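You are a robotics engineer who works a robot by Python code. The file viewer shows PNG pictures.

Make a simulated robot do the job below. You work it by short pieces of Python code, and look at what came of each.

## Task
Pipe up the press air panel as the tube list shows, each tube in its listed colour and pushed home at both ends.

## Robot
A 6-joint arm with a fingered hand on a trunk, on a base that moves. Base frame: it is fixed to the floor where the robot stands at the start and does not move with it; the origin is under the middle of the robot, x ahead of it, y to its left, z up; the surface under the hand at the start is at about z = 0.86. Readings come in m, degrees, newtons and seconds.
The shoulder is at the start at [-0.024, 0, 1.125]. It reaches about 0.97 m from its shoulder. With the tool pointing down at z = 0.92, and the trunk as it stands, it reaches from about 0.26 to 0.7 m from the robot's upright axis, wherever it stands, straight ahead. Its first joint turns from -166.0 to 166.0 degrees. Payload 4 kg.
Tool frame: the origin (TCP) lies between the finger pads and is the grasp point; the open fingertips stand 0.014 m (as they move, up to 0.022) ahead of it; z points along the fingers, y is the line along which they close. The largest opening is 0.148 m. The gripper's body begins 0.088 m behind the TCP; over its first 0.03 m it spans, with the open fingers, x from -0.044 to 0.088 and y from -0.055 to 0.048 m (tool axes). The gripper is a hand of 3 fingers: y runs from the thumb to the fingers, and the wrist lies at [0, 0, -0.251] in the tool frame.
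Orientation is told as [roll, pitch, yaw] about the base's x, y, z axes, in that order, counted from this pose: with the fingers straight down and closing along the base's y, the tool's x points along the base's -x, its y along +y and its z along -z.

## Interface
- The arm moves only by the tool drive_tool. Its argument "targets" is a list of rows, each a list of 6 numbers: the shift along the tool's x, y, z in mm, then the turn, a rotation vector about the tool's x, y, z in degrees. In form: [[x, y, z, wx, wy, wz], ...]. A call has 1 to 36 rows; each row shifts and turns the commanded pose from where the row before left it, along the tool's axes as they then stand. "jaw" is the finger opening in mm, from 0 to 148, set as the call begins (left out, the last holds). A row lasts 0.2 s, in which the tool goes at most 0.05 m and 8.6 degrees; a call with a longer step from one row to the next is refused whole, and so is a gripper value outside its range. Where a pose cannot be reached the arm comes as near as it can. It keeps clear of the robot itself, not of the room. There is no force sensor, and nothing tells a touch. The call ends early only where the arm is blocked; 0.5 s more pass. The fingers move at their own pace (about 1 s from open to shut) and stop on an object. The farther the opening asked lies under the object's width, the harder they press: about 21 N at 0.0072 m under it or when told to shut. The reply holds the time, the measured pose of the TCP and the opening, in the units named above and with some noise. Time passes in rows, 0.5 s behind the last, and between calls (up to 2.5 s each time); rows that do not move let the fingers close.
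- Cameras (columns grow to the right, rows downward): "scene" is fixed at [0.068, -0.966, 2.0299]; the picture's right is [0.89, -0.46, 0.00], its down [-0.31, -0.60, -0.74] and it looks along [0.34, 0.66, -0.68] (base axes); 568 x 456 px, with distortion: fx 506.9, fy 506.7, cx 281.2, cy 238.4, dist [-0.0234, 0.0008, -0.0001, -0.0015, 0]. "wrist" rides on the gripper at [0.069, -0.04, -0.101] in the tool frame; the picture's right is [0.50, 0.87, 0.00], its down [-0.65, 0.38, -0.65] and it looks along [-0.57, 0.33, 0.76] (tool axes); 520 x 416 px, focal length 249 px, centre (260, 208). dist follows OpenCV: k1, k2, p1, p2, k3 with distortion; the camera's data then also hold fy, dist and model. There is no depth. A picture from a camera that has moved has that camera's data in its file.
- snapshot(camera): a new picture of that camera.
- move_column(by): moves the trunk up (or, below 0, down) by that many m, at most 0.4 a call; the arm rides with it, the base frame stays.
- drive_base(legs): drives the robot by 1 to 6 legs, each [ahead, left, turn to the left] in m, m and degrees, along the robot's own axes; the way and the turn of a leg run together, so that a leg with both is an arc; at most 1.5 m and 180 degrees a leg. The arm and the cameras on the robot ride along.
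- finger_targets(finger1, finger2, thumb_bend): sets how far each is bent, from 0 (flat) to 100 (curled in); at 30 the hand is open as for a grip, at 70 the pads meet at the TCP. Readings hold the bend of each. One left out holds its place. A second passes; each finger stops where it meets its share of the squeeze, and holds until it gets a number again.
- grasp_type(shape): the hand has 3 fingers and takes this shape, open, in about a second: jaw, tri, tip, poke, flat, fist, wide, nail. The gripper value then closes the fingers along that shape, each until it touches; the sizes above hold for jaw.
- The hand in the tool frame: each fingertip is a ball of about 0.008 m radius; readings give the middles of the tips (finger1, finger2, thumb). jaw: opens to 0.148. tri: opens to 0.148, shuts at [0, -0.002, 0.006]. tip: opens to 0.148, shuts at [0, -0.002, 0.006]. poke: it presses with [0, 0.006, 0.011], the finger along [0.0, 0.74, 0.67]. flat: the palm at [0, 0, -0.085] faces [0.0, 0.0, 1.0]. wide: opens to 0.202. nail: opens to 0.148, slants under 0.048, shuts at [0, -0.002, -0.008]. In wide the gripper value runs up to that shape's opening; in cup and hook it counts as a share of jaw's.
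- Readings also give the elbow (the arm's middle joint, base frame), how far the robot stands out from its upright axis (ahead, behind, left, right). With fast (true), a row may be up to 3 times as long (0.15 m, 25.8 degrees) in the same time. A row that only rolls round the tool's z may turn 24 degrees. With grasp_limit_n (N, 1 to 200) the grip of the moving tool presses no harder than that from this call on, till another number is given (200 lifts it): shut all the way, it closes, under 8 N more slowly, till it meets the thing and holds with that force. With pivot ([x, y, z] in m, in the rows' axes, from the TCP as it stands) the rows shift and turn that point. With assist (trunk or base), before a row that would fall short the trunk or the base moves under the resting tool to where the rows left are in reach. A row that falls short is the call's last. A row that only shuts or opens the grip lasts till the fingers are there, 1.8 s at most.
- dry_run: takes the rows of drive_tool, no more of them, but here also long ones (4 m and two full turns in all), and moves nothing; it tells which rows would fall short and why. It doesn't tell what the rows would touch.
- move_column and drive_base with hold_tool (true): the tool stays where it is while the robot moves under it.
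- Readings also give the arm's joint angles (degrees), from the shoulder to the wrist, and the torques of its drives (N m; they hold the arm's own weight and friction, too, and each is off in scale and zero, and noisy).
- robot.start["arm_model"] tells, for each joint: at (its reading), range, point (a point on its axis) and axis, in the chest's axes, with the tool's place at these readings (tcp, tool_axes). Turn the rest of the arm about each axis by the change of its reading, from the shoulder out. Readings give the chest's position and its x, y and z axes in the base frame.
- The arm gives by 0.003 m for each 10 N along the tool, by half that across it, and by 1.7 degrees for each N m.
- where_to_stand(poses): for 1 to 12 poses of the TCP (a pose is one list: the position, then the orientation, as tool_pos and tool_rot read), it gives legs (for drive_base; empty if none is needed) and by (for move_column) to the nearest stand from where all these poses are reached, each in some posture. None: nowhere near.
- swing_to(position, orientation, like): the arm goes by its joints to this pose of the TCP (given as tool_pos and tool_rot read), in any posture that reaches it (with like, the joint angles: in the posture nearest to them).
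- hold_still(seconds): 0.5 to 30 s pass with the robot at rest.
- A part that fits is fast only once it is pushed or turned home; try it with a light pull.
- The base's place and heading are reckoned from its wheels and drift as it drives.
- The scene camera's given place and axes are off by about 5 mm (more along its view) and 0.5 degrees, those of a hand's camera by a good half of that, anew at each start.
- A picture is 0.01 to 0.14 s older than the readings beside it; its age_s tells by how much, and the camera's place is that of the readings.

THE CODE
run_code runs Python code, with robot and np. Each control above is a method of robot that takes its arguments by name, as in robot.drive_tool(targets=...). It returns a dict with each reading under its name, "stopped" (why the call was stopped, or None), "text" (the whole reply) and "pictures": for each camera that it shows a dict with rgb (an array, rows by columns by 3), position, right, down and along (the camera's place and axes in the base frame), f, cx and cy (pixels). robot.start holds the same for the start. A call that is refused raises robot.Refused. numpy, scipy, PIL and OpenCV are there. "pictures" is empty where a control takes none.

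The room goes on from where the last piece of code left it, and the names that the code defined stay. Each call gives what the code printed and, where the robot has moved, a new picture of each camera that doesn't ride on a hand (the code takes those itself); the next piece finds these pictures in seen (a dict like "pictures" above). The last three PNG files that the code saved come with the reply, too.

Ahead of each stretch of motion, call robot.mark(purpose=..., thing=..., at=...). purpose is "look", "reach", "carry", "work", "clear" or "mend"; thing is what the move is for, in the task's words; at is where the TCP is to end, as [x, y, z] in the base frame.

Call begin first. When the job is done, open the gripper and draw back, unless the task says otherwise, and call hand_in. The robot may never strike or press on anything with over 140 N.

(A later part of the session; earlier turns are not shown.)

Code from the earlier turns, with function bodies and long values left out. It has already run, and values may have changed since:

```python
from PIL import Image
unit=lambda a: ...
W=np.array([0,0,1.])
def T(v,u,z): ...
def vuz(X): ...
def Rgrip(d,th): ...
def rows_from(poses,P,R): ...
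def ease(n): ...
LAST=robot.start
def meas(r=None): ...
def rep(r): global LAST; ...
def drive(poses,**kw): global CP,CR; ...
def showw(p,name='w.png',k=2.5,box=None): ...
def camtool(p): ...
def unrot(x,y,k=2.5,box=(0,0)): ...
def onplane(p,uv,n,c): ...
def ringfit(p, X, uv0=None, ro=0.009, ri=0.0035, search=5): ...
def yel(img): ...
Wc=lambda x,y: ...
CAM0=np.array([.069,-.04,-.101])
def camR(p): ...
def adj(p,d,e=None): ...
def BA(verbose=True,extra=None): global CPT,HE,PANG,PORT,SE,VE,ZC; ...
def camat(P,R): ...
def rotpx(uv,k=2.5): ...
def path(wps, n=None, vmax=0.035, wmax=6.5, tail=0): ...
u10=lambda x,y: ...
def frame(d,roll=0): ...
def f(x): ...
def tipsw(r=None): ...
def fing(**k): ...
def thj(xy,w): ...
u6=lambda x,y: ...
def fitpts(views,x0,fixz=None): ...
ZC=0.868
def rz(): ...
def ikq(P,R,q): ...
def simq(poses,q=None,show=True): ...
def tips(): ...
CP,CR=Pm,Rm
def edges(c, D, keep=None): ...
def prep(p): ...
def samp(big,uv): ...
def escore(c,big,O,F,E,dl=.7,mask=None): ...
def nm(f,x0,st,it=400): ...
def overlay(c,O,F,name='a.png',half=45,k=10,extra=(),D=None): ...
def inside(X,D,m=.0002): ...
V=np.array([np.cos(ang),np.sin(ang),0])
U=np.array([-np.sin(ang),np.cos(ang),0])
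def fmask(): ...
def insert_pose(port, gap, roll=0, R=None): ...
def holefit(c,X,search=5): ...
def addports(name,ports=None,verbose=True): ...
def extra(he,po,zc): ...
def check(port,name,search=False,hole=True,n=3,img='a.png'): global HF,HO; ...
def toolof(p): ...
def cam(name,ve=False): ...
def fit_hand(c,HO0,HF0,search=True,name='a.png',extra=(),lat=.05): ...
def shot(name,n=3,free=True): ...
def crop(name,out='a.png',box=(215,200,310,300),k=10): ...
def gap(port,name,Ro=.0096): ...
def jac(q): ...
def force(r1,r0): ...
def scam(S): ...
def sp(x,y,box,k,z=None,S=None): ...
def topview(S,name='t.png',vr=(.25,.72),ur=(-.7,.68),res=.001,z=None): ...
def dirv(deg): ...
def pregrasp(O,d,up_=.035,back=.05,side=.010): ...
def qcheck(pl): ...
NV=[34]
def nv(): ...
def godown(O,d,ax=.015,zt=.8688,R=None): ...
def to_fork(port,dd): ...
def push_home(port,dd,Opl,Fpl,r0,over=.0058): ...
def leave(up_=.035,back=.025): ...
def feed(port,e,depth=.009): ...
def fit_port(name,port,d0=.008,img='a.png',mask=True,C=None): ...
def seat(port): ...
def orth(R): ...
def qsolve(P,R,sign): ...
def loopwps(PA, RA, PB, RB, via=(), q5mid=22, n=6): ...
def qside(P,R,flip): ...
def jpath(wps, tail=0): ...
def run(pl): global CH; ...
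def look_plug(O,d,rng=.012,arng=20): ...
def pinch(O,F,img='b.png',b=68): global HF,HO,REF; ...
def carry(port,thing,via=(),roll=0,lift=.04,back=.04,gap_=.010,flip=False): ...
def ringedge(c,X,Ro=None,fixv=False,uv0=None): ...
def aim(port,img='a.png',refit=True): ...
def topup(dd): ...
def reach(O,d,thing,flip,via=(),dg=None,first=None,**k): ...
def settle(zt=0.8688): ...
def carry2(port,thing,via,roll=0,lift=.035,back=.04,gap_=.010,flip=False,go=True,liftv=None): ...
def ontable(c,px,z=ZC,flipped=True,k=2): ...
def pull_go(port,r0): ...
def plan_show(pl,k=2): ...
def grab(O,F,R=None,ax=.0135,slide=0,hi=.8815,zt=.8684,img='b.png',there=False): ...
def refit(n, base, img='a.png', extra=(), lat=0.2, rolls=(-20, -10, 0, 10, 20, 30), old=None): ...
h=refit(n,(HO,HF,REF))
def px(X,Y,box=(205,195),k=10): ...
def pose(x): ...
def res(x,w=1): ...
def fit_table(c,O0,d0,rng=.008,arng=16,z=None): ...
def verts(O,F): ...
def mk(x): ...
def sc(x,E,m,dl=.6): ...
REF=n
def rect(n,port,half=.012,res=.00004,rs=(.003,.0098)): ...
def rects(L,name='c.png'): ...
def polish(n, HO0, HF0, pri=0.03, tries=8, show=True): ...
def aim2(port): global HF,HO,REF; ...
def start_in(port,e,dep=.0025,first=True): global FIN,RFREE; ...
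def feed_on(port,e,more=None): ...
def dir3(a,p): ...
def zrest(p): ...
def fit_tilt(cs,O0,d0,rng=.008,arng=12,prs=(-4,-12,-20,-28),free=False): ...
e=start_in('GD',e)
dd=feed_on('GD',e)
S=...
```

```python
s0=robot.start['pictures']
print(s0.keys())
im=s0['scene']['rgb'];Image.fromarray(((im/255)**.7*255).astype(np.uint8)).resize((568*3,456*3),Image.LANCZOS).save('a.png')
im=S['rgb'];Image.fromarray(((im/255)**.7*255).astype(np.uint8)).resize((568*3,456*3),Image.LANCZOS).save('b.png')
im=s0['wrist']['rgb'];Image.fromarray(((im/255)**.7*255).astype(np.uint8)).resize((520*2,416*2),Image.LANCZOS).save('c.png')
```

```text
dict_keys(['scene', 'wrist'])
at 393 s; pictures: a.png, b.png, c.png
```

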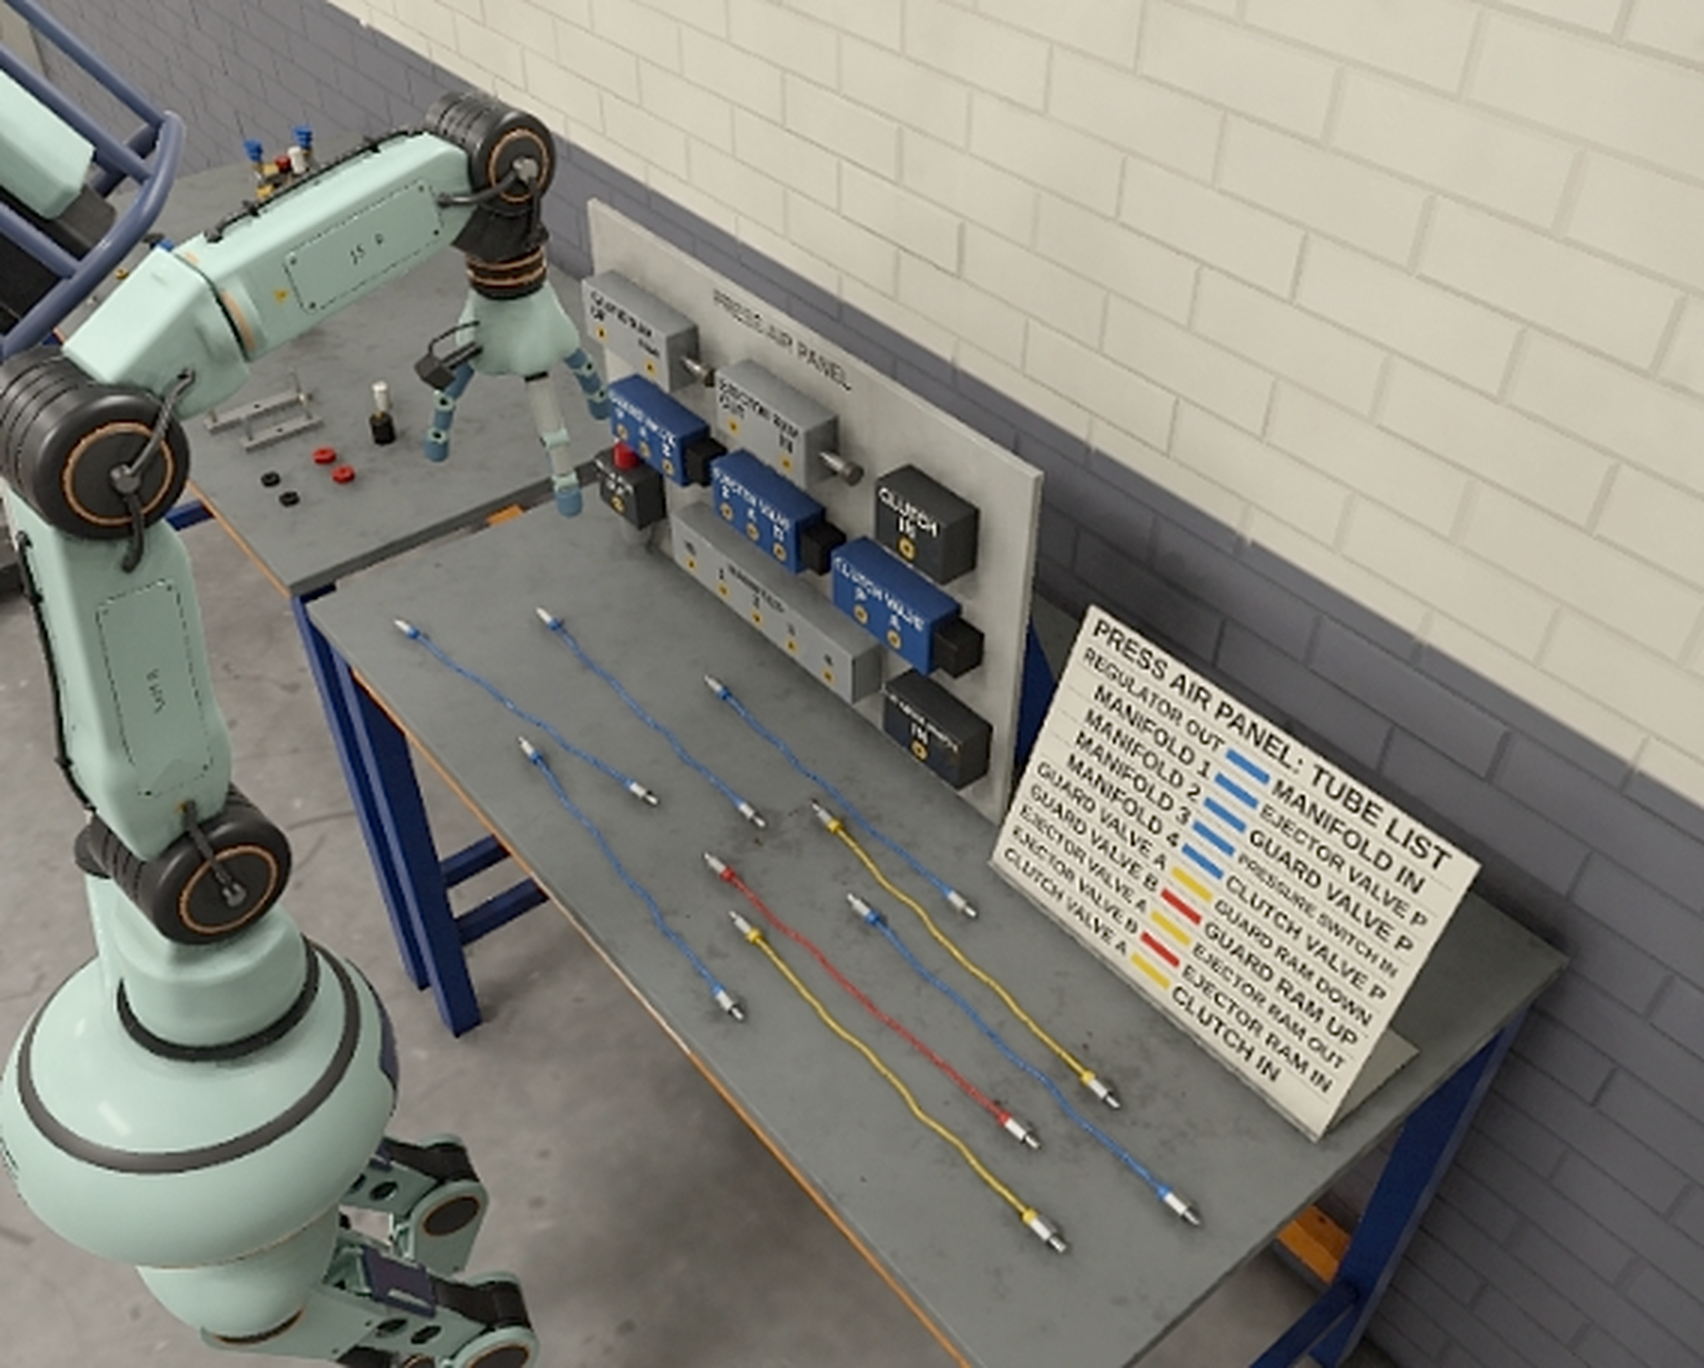

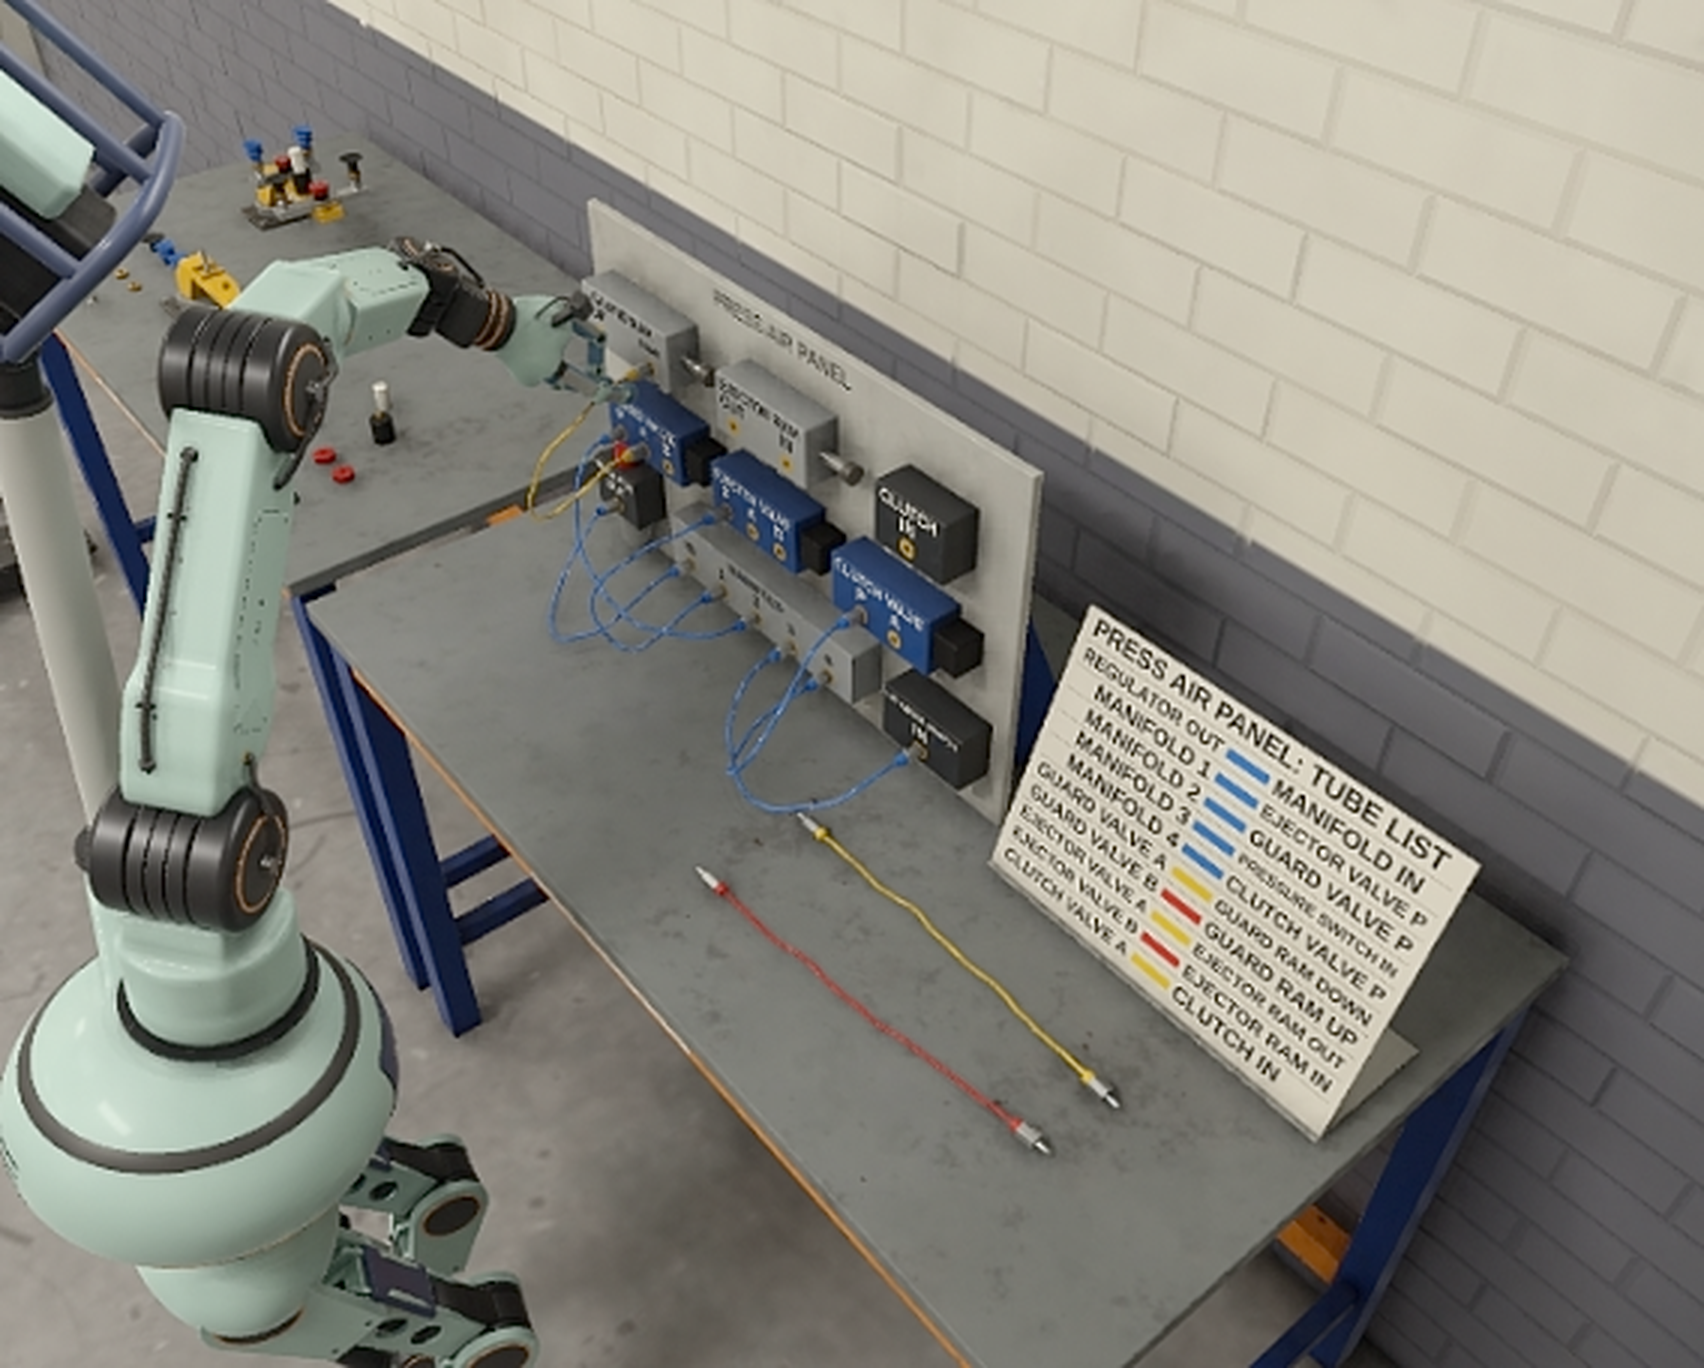

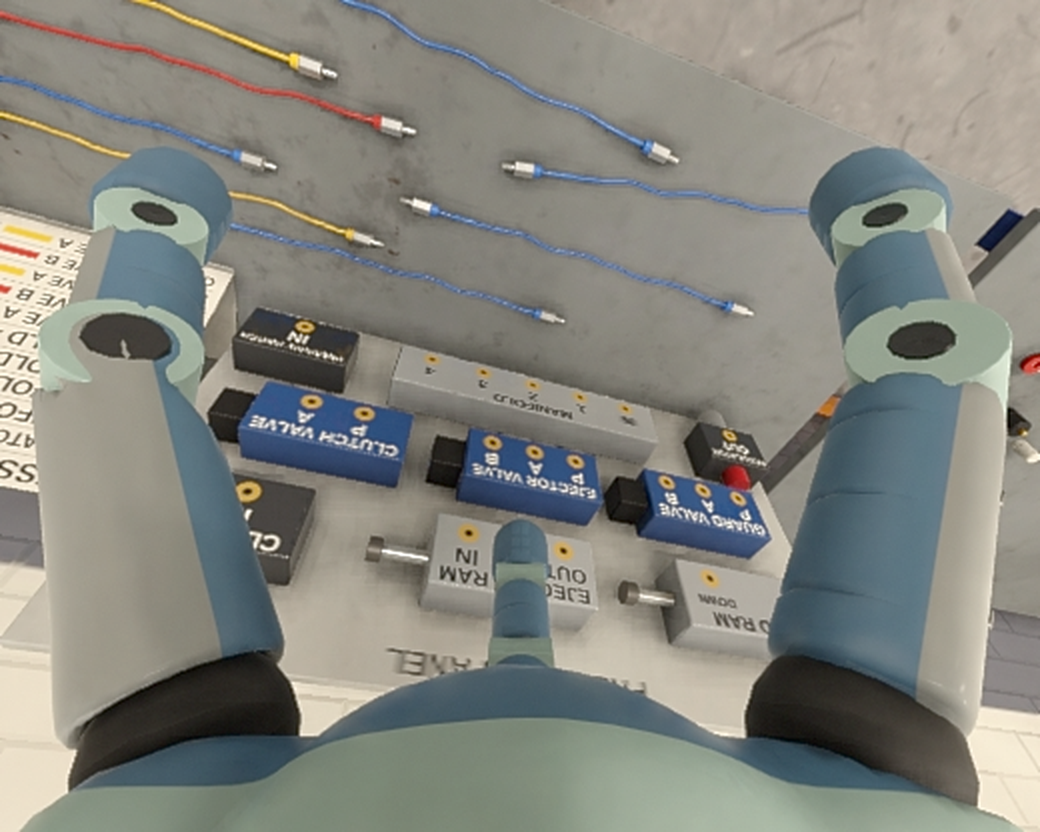

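```python
O=T(.400,-.084,ZC);d=dirv(90)
Pn,Rn=pregrasp(O,d,up_=.033,back=.04,side=.008)
for fl in (0,1): print(fl,np.round(qside(Pn,Rn,fl)))
print(np.round(LAST['joint angles']))
for roll in (10,20,25,30,35):
    Pi,Ri=insert_pose('GB',.010,roll)
    print('GB',roll,[np.round(qside(Pi,Ri,fl)).tolist() for fl in (0,1)],np.round(vuz(Pi+Ri@CAM0),3))
for roll in (-25,-15,0,10):
    Pi,Ri=insert_pose('GU',.010,roll)
    print('GU',roll,[np.round(qside(Pi,Ri,fl)).tolist() for fl in (0,1)],np.round(vuz(Pi+Ri@CAM0),3))
```

```text
0 [25. 44.  0. 94. 41. 77. 26.]
1 [  25.   44.    0.   94. -139.  -77. -154.]
[ -55.   25.    0.   82.  -65.   50. -112.]
GB 10 [[-46.0, 25.0, 0.0, 103.0, -100.0, 23.0, -56.0], [-46.0, 25.0, 0.0, 103.0, 80.0, -23.0, 124.0]] [0.543 0.217 1.154]
GB 20 [[-43.0, 23.0, 0.0, 106.0, -123.0, 18.0, -27.0], [-43.0, 23.0, 0.0, 106.0, 57.0, -18.0, 153.0]] [0.543 0.202 1.138]
GB 25 [[-41.0, 23.0, 0.0, 108.0, -139.0, 17.0, -8.0], [-41.0, 23.0, 0.0, 108.0, 41.0, -17.0, 172.0]] [0.543 0.195 1.128]
GB 30 [[-40.0, 23.0, 0.0, 109.0, -156.0, 18.0, 12.0], [-40.0, 23.0, 0.0, 109.0, 24.0, -18.0, -168.0]] [0.543 0.19  1.119]
GB 35 [[-38.0, 23.0, 0.0, 111.0, -170.0, 20.0, 28.0], [-38.0, 23.0, 0.0, 110.0, 10.0, -20.0, -152.0]] [0.543 0.185 1.109]
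GU -25 [[-63.0, 43.0, 0.0, 53.0, -64.0, 68.0, -124.0], [-63.0, 43.0, 0.0, 53.0, 116.0, -68.0, 56.0]] [0.543 0.405 1.308]
GU -15 [[-62.0, 38.0, 0.0, 60.0, -61.0, 60.0, -116.0], [-62.0, 38.0, 0.0, 60.0, 119.0, -60.0, 64.0]] [0.543 0.383 1.303]
GU 0 [[-59.0, 32.0, 0.0, 70.0, -59.0, 47.0, -105.0], [-59.0, 32.0, 0.0, 70.0, 121.0, -47.0, 75.0]] [0.543 0.353 1.289]
GU 10 [[-57.0, 28.0, 0.0, 76.0, -60.0, 38.0, -96.0], [-57.0, 28.0, 0.0, 76.0, 120.0, -38.0, 84.0]] [0.543 0.335 1.275]
at 393 s; pictures: none, as the robot has not moved
```

```python
pl,QQ=jpath([(CP+.04*W-.03*V,CR,2,0),(T(.45,.17,1.2),None,1,None),(T(.395,-.07,1.05),None,1,None),(Pn+.035*W,Rn,1,1),(Pn,Rn,2,1)]);plan_show(pl)
```

```text
rows 28 q min [ -56.  -16.   83. -139.  -79. -154.] max [  26.   44.  138.  -63.   52. -112.] end [  25.   44.   94. -139.  -77. -154.] pitch [38. 37. 36. 35. 39. 48. 51. 45. 40. 40.]
[0.587 0.322 1.195] wrist [0.392 0.358 1.348] cam [0.536 0.279 1.304] dir 2 pitch 1
[0.57  0.32  1.216] wrist [0.374 0.355 1.369] cam [0.519 0.277 1.325] dir 2 pitch 1
[0.544 0.296 1.221] wrist [0.344 0.315 1.372] cam [0.497 0.253 1.333] dir 9 pitch 1
[0.512 0.253 1.214] wrist [0.309 0.245 1.361] cam [0.472 0.21  1.328] dir 20 pitch 1
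[0.477 0.206 1.206] wrist [0.274 0.169 1.349] cam [0.442 0.162 1.322] dir 30 pitch 1
[0.447 0.154 1.189] wrist [0.25  0.097 1.334] cam [0.417 0.112 1.307] dir 38 pitch -1
[0.433 0.095 1.153] wrist [0.25  0.029 1.312] cam [0.413 0.059 1.275] dir 44 pitch -6
[0.419 0.035 1.116] wrist [ 0.259 -0.041  1.294] cam [0.415 0.002 1.24 ] dir 50 pitch -11
[ 0.406 -0.023  1.079] wrist [ 0.277 -0.12   1.272] cam [ 0.42  -0.061  1.201] dir 57 pitch -14
[ 0.397 -0.073  1.042] wrist [ 0.304 -0.202  1.237] cam [ 0.43  -0.12   1.158] dir 66 pitch -12
[ 0.401 -0.1    1.003] wrist [ 0.345 -0.26   1.188] cam [ 0.45  -0.152  1.11 ] dir 75 pitch -8
[ 0.405 -0.123  0.968] wrist [ 0.384 -0.305  1.138] cam [ 0.467 -0.176  1.067] dir 84 pitch -3
[ 0.408 -0.136  0.939] wrist [ 0.406 -0.327  1.101] cam [ 0.476 -0.188  1.035] dir 90 pitch 0
[ 0.408 -0.137  0.919] wrist [ 0.408 -0.329  1.08 ] cam [ 0.477 -0.188  1.014] dir 90 pitch 0
[ 0.408 -0.137  0.911] wrist [ 0.408 -0.329  1.072] cam [ 0.477 -0.188  1.006] dir 90 pitch 0
at 393 s; pictures: none, as the robot has not moved
```

```python
robot.mark(purpose='reach',thing='red tube for GUARD VALVE B - GUARD RAM UP',at=[float(x) for x in Pn])
run(pl);O,F=look_plug(O,d);print(vuz(O),np.degrees(np.arctan2(F[:,0]@U,F[:,0]@V)))
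```

```text
t 398.8 stop None tcp [ 0.4075 -0.1358  0.9113] err mm [-0.5  1.   0.6] deg [ 0.1  -0.   -0.09] q [  25.4   44.    93.9 -138.4  -76.9 -153.8] tq [  1.07 -21.96  -4.26   0.58  -0.58   0.03] bend [62.0, 62.0, 96.0] op 0.0265
plug [ 0.4022 -0.0854  0.8677] dir 92.6 roll -5.7 score 7.34
[ 0.4022 -0.0854  0.8677] 92.57356580204416
at 399 s; pictures: scene, w.png, a.png
```

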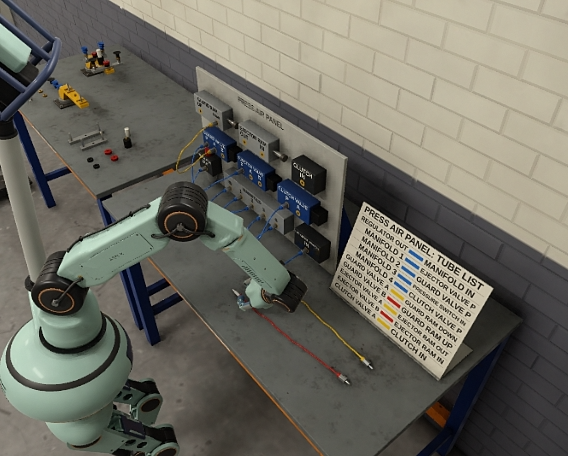

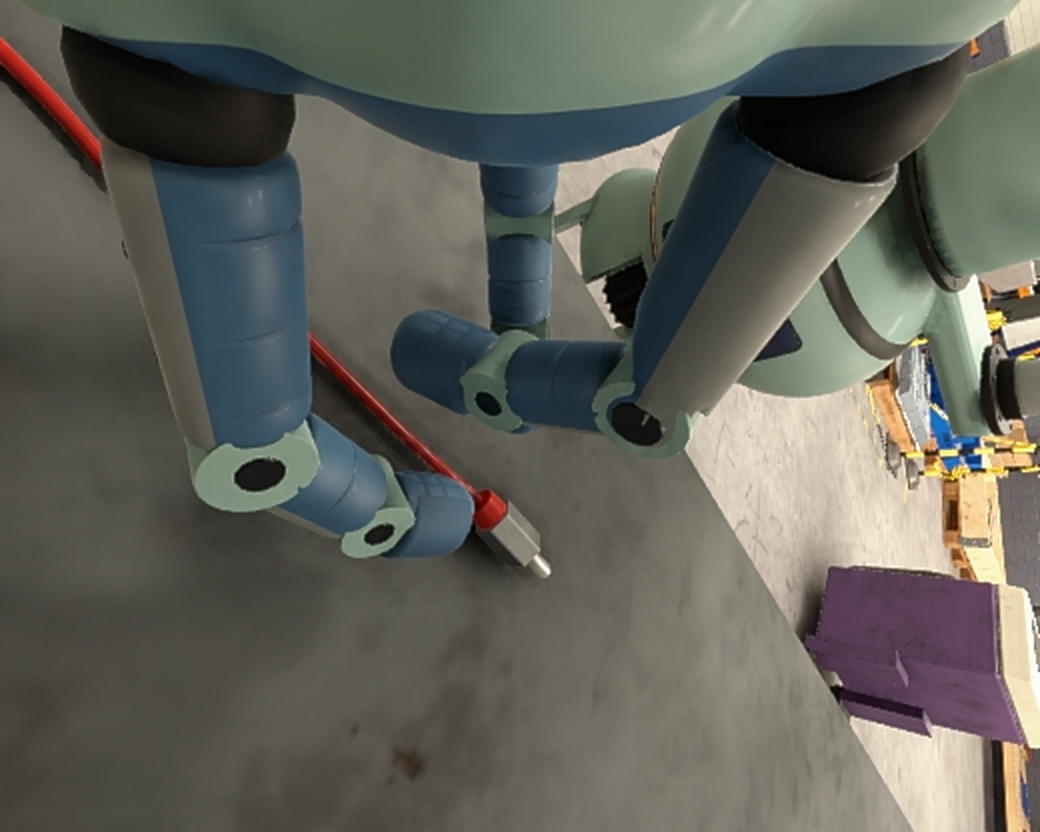

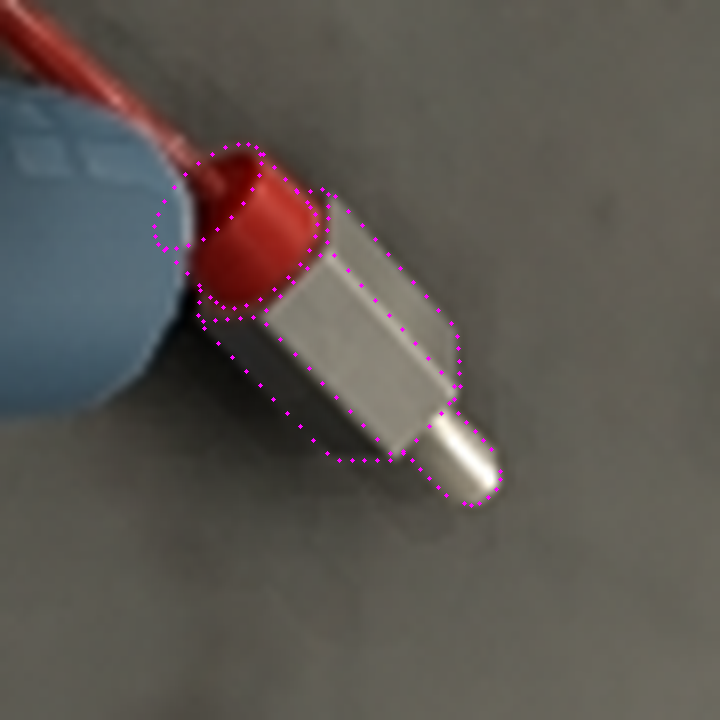

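```python
grab(O,F,zt=.8691)
```

```text
wrist [ 0.4114 -0.2898  1.0428] cam [ 0.474  -0.1462  0.9771] q [  22.   45.    0.   97. -137.  -72. -157.]
t 400.3 stop None tcp [ 0.4012 -0.0967  0.8806] err mm [-1.5  1.  -0.9] deg [0.29 0.11 0.23] q [  21.7   45.5   97.7 -136.9  -72.3 -156.9] tq [  0.59 -21.58  -4.32   0.43  -0.61   0.14] bend [62.0, 62.0, 96.0] op 0.0267
open [[-13.0, -18.6, 0.3], [-13.8, 21.8, 0.9]]
t 401.4 stop None tcp [ 0.4014 -0.0967  0.8806] err mm [-1.3  0.9 -0.9] deg [0.2  0.01 0.03] q [  21.7   45.5   97.7 -136.9  -72.2 -156.9] tq [  0.96 -21.34  -3.99   0.45  -0.71   0.08] bend [65.0, 65.0, 94.0] op 0.025
tips [[-8.9, 14.8, 5.8], [-9.0, -16.6, 6.1], [-25.4, -0.5, -28.2]] world [[0.4163, -0.0973, 0.87], [0.3849, -0.0986, 0.8698], [0.4027, -0.1347, 0.8791]]
tips z 0.8706 sink -1.5
t 401.9 stop None tcp [ 0.4014 -0.0967  0.8806] err mm [-1.3  0.9  0.6] deg [0.2  0.01 0.03] q [  21.7   45.5   97.7 -136.9  -72.2 -156.9] tq [  1.07 -21.48  -3.87   0.45  -0.7    0.1 ] bend [65.0, 65.0, 95.0] op 0.025
settled [[-12.5, -13.6, 2.4], [-12.7, 15.6, 2.1]]
t 403.0 stop None tcp [ 0.4014 -0.0967  0.8806] err mm [-1.3  0.9  0.6] deg [0.2  0.01 0.03] q [  21.7   45.5   97.7 -136.9  -72.2 -156.9] tq [  0.95 -21.03  -4.     0.42  -0.68   0.09] bend [65.0, 66.0, 96.0] op 0.0281
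tips [[-5.7, 14.5, 9.1], [-5.0, -12.4, 7.9], [-25.4, -0.5, -28.2]] world [[0.4158, -0.0927, 0.8704], [0.3889, -0.0944, 0.8717], [0.4027, -0.1347, 0.8791]]
tip distance 26.9
held: score 7.56 pitch up -0.1 yaw left 1.2 roll -3.4; pinch in plug frame [-13.3  -0.5   4.2] tip(tool) [ 8.7  0.3 32. ] spread [0.1, 0.1, 0.1, 0.2]
at 403 s; pictures: scene, b.png
```

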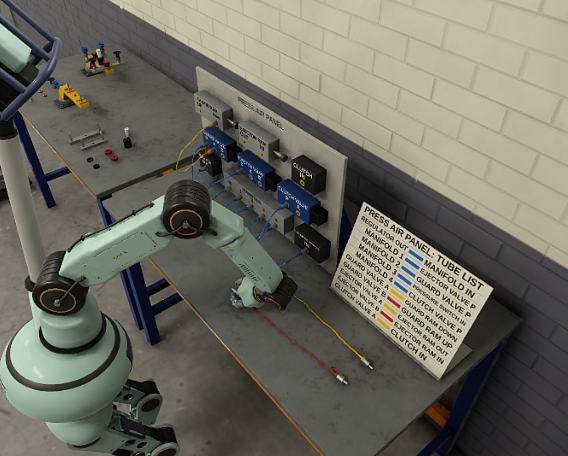

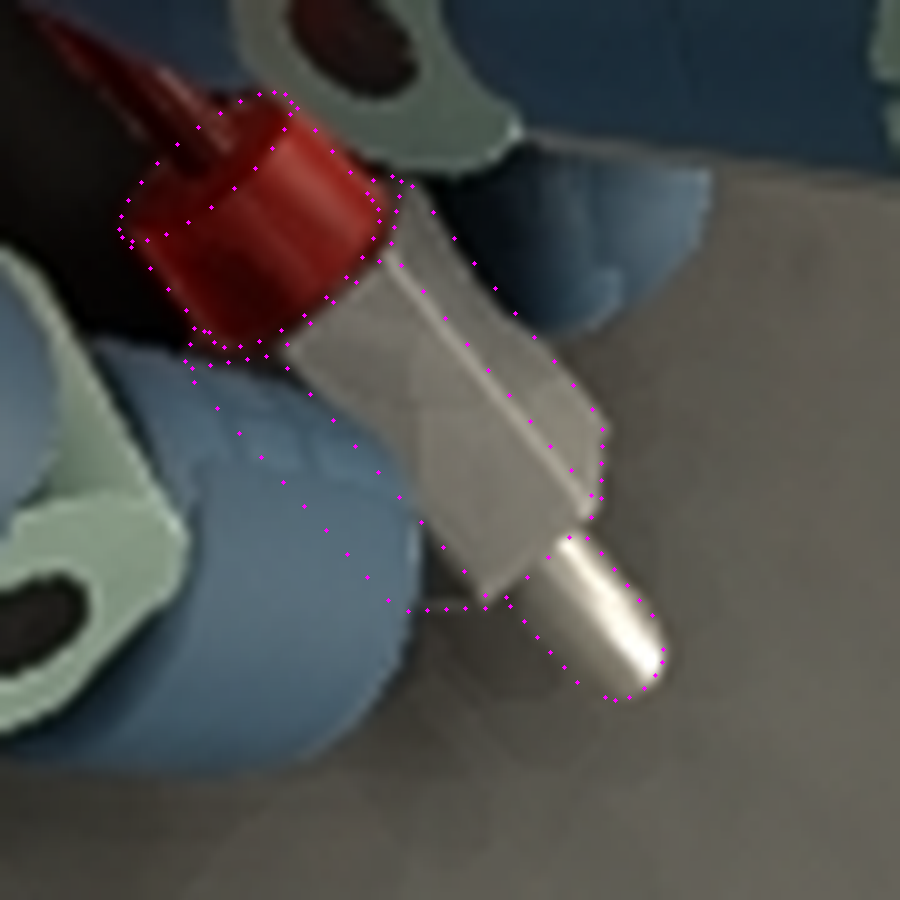

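```python
Pi,Ri=insert_pose('GB',.010,27)
pl,QQ=jpath([(CP+.04*W+.01*U-.005*V,CR,2,1),(T(.355,.06,.97),None,1,None),(T(.36,.22,1.05),None,1,None),(T(.43,.275,1.08),None,1,None),(Pi-.045*V-.004*U,Ri,1,0),(Pi,Ri,2.5,0)],tail=1);plan_show(pl)
```

```text
rows 30 q min [ -43.   -2.   98. -138.  -73. -156.] max [  22.   44.  134. -134.   17.   -7.] end [ -41.   23.  106. -134.   14.  -10.] pitch [40. 41. 50. 60. 63. 55. 47. 42. 37. 35.]
[ 0.402 -0.095  0.889] wrist [ 0.41  -0.288  1.05 ] cam [ 0.473 -0.144  0.984] dir 93 pitch 0
[ 0.398 -0.088  0.91 ] wrist [ 0.407 -0.28   1.072] cam [ 0.47  -0.137  1.005] dir 92 pitch 0
[ 0.39  -0.061  0.929] wrist [ 0.401 -0.243  1.102] cam [ 0.466 -0.108  1.021] dir 89 pitch -4
[ 0.377 -0.015  0.945] wrist [ 0.388 -0.176  1.136] cam [ 0.457 -0.06   1.034] dir 84 pitch -11
[0.362 0.037 0.962] wrist [ 0.368 -0.101  1.172] cam [ 0.443 -0.006  1.052] dir 78 pitch -18
[0.356 0.094 0.987] wrist [ 0.342 -0.021  1.21 ] cam [0.43  0.051 1.083] dir 69 pitch -24
[0.358 0.156 1.018] wrist [0.311 0.052 1.242] cam [0.417 0.105 1.12 ] dir 59 pitch -23
[0.364 0.215 1.048] wrist [0.283 0.11  1.261] cam [0.406 0.15  1.151] dir 48 pitch -18
[0.397 0.249 1.066] wrist [0.287 0.145 1.266] cam [0.421 0.169 1.164] dir 38 pitch -13
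[0.436 0.274 1.078] wrist [0.3   0.173 1.263] cam [0.44  0.182 1.168] dir 28 pitch -8
[0.475 0.282 1.078] wrist [0.319 0.19  1.251] cam [0.46  0.182 1.158] dir 18 pitch -5
[0.512 0.288 1.076] wrist [0.338 0.206 1.237] cam [0.479 0.184 1.145] dir 9 pitch -3
[0.545 0.293 1.074] wrist [0.357 0.22  1.223] cam [0.496 0.189 1.132] dir 1 pitch -1
[0.571 0.296 1.073] wrist [0.378 0.227 1.219] cam [0.517 0.192 1.128] dir -1 pitch 0
[0.591 0.298 1.073] wrist [0.398 0.228 1.219] cam [0.537 0.194 1.128] dir -1 pitch 0
[0.599 0.298 1.073] wrist [0.406 0.229 1.218] cam [0.545 0.194 1.127] dir -1 pitch 0
[0.599 0.298 1.073] wrist [0.406 0.229 1.218] cam [0.545 0.194 1.127] dir -1 pitch 0
at 403 s; pictures: none, as the robot has not moved
```

```python
robot.mark(purpose='carry',thing='red tube to GUARD VALVE B',at=[float(x) for x in Pi])
run(pl);tips();e=aim2('GB');showw(cam('W%d'%NV[0]),k=2)
```

```text
t 409.4 stop None tcp [0.5971 0.2991 1.0737] err mm [-1.5  0.9  0.5] deg [0.11 0.09 0.01] q [ -40.9   22.7  106.3 -133.5   13.7  -10.9] tq [ -1.06 -18.    -7.23  -0.04   0.67   0.04] bend [65.0, 66.0, 96.0] op 0.0278
tips [[-8.1, 12.8, 9.4], [-5.8, -11.5, 7.9], [-25.4, -0.5, -28.2]] world [[0.5988, 0.2933, 1.0569], [0.5997, 0.3137, 1.0704], [0.5592, 0.3009, 1.0731]]
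score 7.09 pitch 3.4 yaw -0.1 roll -5 pinch [-12.9  -2.6   4.2] tip(tool) [ 7.8  0.3 31.5]
score 7.06 pitch 3.4 yaw -0.2 roll -22 pinch [-12.8  -2.3   4. ] tip(tool) [ 8.   0.5 31.2]
score 6.97 pitch 3.8 yaw -0.6 roll -22 pinch [-13.5  -3.3   4.6] tip(tool) [ 8.   0.1 32.2]
score 6.92 pitch 3.1 yaw -0.2 roll 2 pinch [-12.7  -2.    3.7] tip(tool) [ 8.1  0.6 30.9]
 7.08 pitch 5.8 yaw -1.5 [-14.1  -2.    7.6] [ 7.7 -0.6 33.6]
 7.04 pitch 5.3 yaw -1.1 [-13.7  -1.5   6.9] [ 7.8 -0.3 32.9]
 6.97 pitch 5.2 yaw -1.0 [-13.8  -1.4   6.9] [ 7.8 -0.3 32.9]
 6.82 pitch 3.5 yaw -0.2 [-13.   -0.4   4.9] [ 7.9  0.3 31.5]
W185 ring R 9.73 n 72 ring-map [ 0.1  0.7 -0. ] size-plane 0.2 tip shift [0. 0. 0.] 
port - tip mm [10.96 -1.55  1.07] axis left -4.7 up 3.7 deg
at 411 s; pictures: scene, a.png, w.png
```

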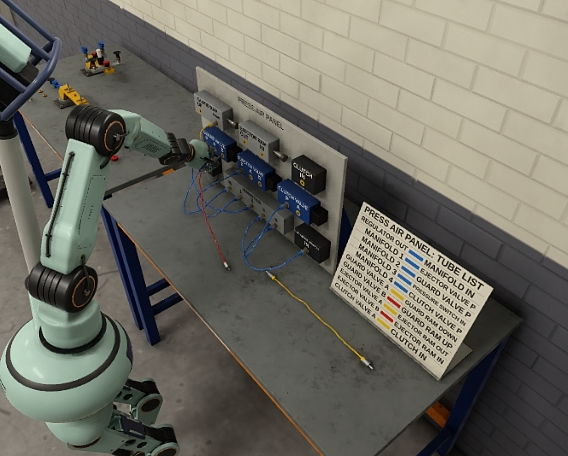

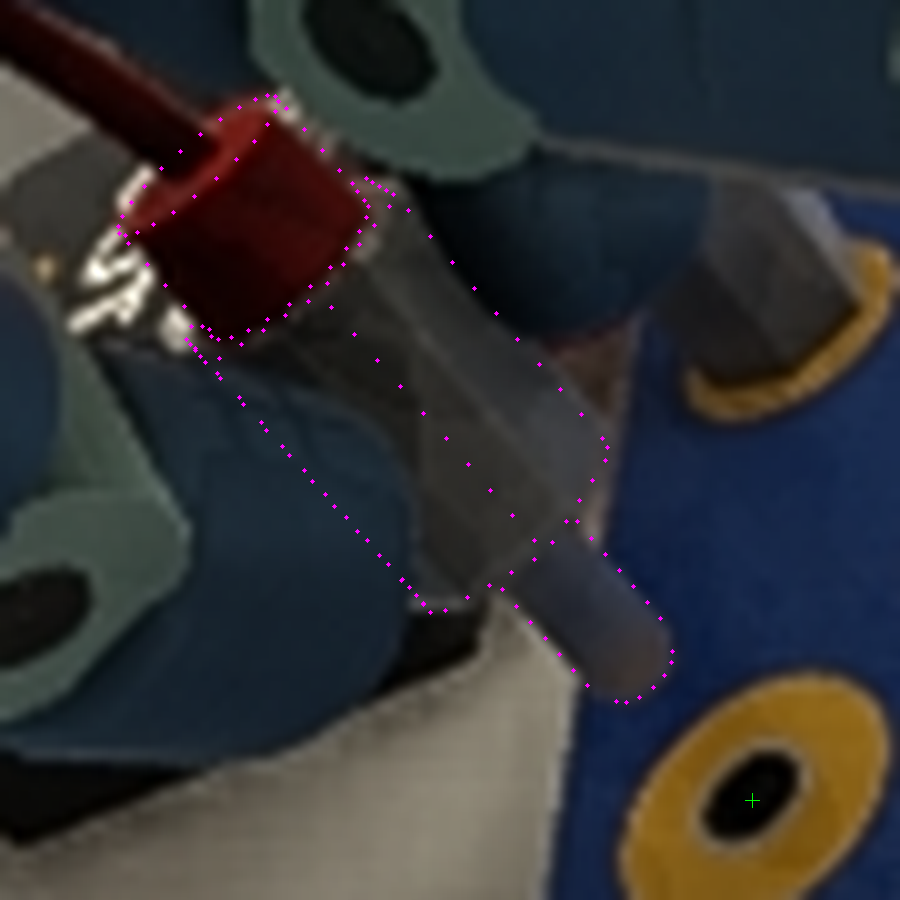

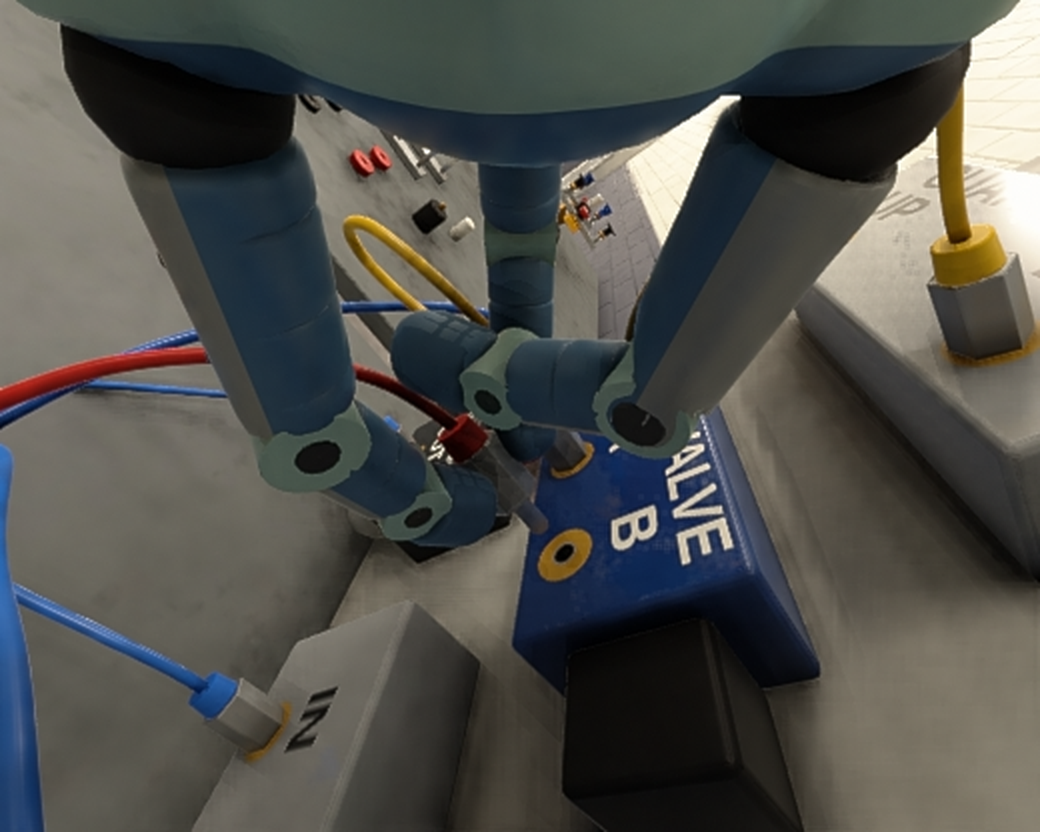

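```python
n='W%d'%NV[0];print(n,REF)
c0=cam('W184');P0,R0_=c0['T']
h0=fit_hand(c0,R0_.T@(O+.001*W+.002*F[:,0]-P0),R0_.T@F,name=None,lat=.15)
h=refit(n,(*h0,'W184'),rolls=(-8,-4,0,4,8),lat=.4)
HO,HF=h;REF=n;e=aim('GB',refit=False)
im=np.array(Image.open('a.png'));Image.fromarray(((im/255)**.55*255).astype(np.uint8)).save('a.png')
```

```text
W185 W184
Traceback (most recent call last):
  File "code180", line 3, in <module>
    h0=fit_hand(c0,R0_.T@(O+.001*W+.002*F[:,0]-P0),R0_.T@F,name=None,lat=.15)
  File "code42", line 11, in fit_hand
    st=[.0005]*3+[.04,.025,.025];x=np.zeros(6);E,m=mk(x);starts=[x]
                                                   ~~^^^
  File "code42", line 8, in mk
    O,F=pose(x);E=edges((c['position']-O)@F,DIM);uv=np.round(proj(c,O+E[0]@F.T)).astype(int);return E,1.-FM[uv[:,1],uv[:,0]]
                                                                                                         ~~^^^^^^^^^^^^^^^^^
IndexError: index 417 is out of bounds for axis 0 with size 416
at 411 s; pictures: none, as the robot has not moved
```

```python
c0=cam('W183');P0,R0_=c0['T'];print(vuz(P0))
h0=fit_hand(c0,R0_.T@(O+.001*W+.002*F[:,0]-P0),R0_.T@F,name=None,lat=.15)
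h=refit('W184',(*h0,'W183'),rolls=(-8,-4,0,4,8),lat=.4)
HO,HF=h;REF='W184';e=aim('GB',refit=False)
im=np.array(Image.open('a.png'));Image.fromarray(((im/255)**.55*255).astype(np.uint8)).save('a.png')
```

```text
[ 0.4022 -0.0967  0.8803]
held: score 7.56 pitch up -0.1 yaw left 1.2 roll -3.4; pinch in plug frame [-13.3  -0.5   4.2] tip(tool) [ 8.7  0.3 32. ] spread [0.1, 0.1, 0.1, 0.2]
score 7.03 pitch 3.3 yaw -0.2 roll 2 pinch [-12.8  -2.4   4. ] tip(tool) [ 8.   0.4 31.2]
score 6.96 pitch 3.3 yaw -0.2 roll 3 pinch [-12.8  -2.2   3.8] tip(tool) [ 8.1  0.5 31. ]
score 6.86 pitch 3.3 yaw -0.3 roll 3 pinch [-12.8  -2.3   3.9] tip(tool) [ 8.   0.5 31.1]
score 6.85 pitch 2.9 yaw -0.2 roll 1 pinch [-12.7  -2.    3.6] tip(tool) [ 8.1  0.6 30.9]
W186 ring R 9.72 n 72 ring-map [ 0.1  0.7 -0. ] size-plane 0.2 tip shift [0. 0. 0.] 
port - tip mm [12.41 -0.13  0.13] axis left -2.8 up 2.3 deg
at 411 s; pictures: a.png
```

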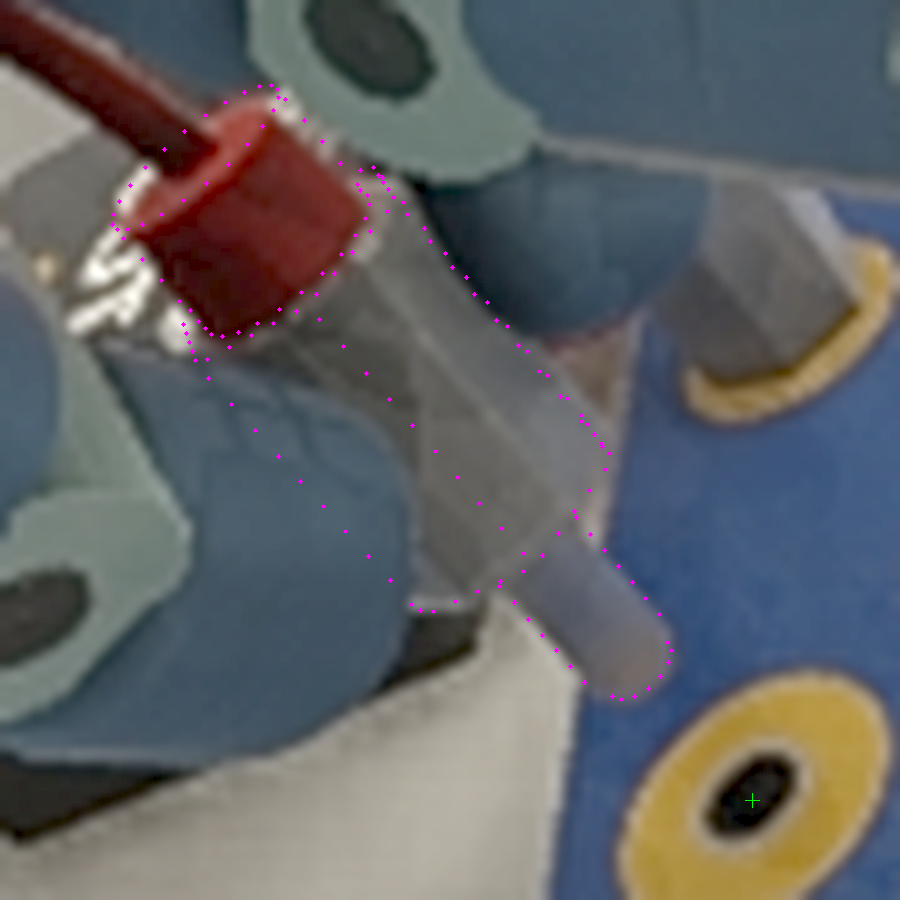

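```python
h=refit('W184',(*h0,'W183'),rolls=(16,20,24,28,32,36),lat=.3)
h2=polish('W184',*h)
HO,HF=h;REF='W184';e=aim('GB',refit=False)
im=np.array(Image.open('a.png'));Image.fromarray(((im/255)**.55*255).astype(np.uint8)).save('a.png')
```

```text
score 7.07 pitch 3.1 yaw 0.1 roll 38 pinch [-12.7  -2.1   3.9] tip(tool) [ 7.9  0.5 31.1]
score 7.04 pitch 3.5 yaw -0.2 roll 38 pinch [-12.9  -2.5   4.2] tip(tool) [ 7.9  0.4 31.4]
score 6.89 pitch 2.2 yaw 0.2 roll 32 pinch [-12.7  -1.8   3.5] tip(tool) [ 8.   0.6 30.9]
score 6.84 pitch 2.8 yaw 0.3 roll 20 pinch [-12.9  -2.3   4. ] tip(tool) [ 7.8  0.3 31.4]
 6.85 pitch 5.1 yaw -1.1 [-13.8  -1.6   6.9] [ 7.7 -0.4 33.1]
 6.80 pitch 3.3 yaw -0.0 [-12.8  -0.1   4.4] [ 8.1  0.5 31. ]
 6.77 pitch 5.1 yaw -1.1 [-13.7  -1.3   6.5] [ 7.9 -0.1 32.7]
 6.77 pitch 3.4 yaw -0.1 [-12.8  -0.1   4.4] [ 8.1  0.6 31. ]
W187 ring R 9.73 n 72 ring-map [ 0.1  0.7 -0. ] size-plane 0.2 tip shift [0. 0. 0.] 
port - tip mm [12.51 -0.09  0.12] axis left -2.4 up 2.2 deg
at 411 s; pictures: a.png
```

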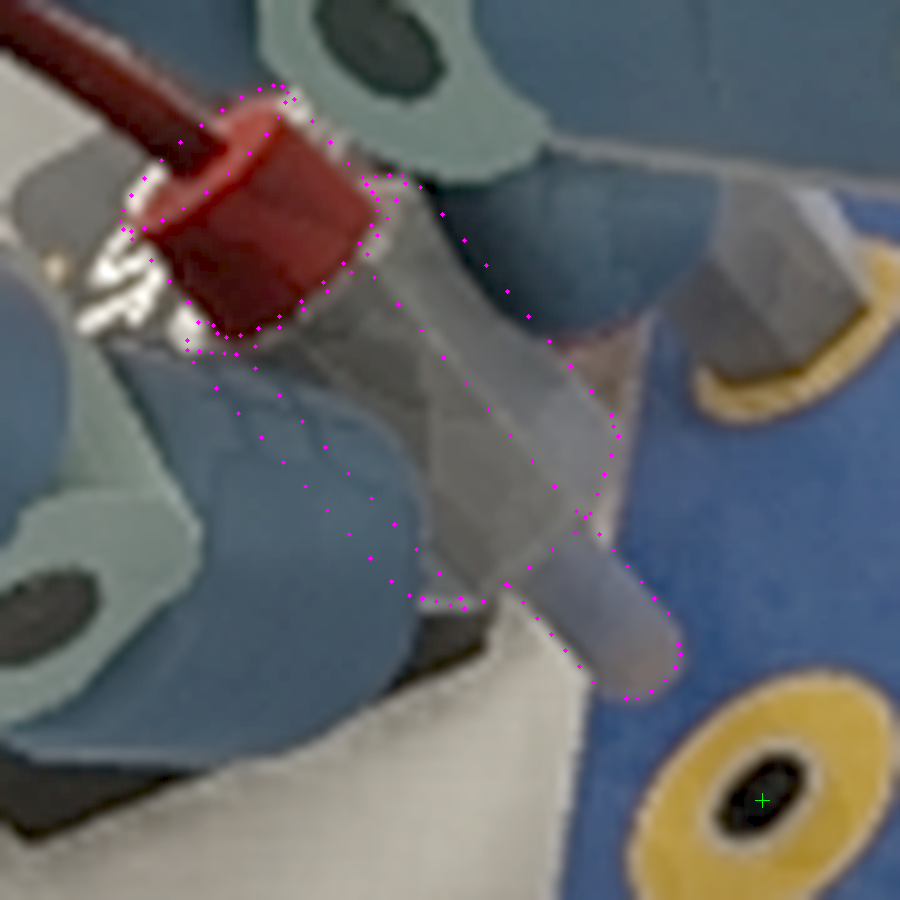

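```python
HO=HO+.0006*unit(HO-CAM0);e=aim('GB',refit=False)
e=start_in('GB',e)
```

```text
W188 ring R 9.73 n 72 ring-map [ 0.1  0.7 -0. ] size-plane 0.2 tip shift [0. 0. 0.] 
port - tip mm [12.23 -0.53  0.4 ] axis left -2.4 up 2.2 deg
t 411.7 stop None tcp [0.6079 0.2981 1.0731] err mm [-1.1  0.3 -0.5] deg [0.11 0.18 0.06] q [ -40.2   23.9  104.1 -132.3   12.6  -12.5] tq [ -1.27 -18.53  -6.88  -0.16   0.82   0.13] bend [65.0, 66.0, 95.0] op 0.0278
W189 ring R 9.81 n 67 ring-map [-0.2  0.4  0.3] size-plane -0.6 tip shift [0. 0. 0.] 
port - tip mm [ 0.79 -0.46  0.73] axis left -2.4 up 2.2 deg
t 413.7 stop None tcp [0.611  0.2977 1.0754] err mm [-1.3  0.3  1.3] deg [0.01 0.18 0.26] q [ -40.    24.2  103.4 -131.6   12.1  -13.5] tq [ -0.8  -18.87  -7.93  -0.05   0.98   0.08] bend [64.0, 66.0, 95.0] op 0.0277
force [1.3 0.  0.1]
tips [[-8.1, 12.8, 9.4], [-6.9, -11.9, 8.3], [-25.4, -0.5, -28.2]] world [[0.6127, 0.2918, 1.0587], [0.6131, 0.3131, 1.0713], [0.5731, 0.2993, 1.0749]]
W190 ring R 9.84 n 64 ring-map [-0.3  0.6  0.1] size-plane -0.8 tip shift [0. 0. 0.] 
port - tip mm [-2.34  0.36 -0.5 ] axis left -2.3 up 2.1 deg
W189 [ 0.56  0.7  -0.44]
W190 [ 0.54  0.71 -0.45]
at 414 s; pictures: scene, c.png, b.png, a.png
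```

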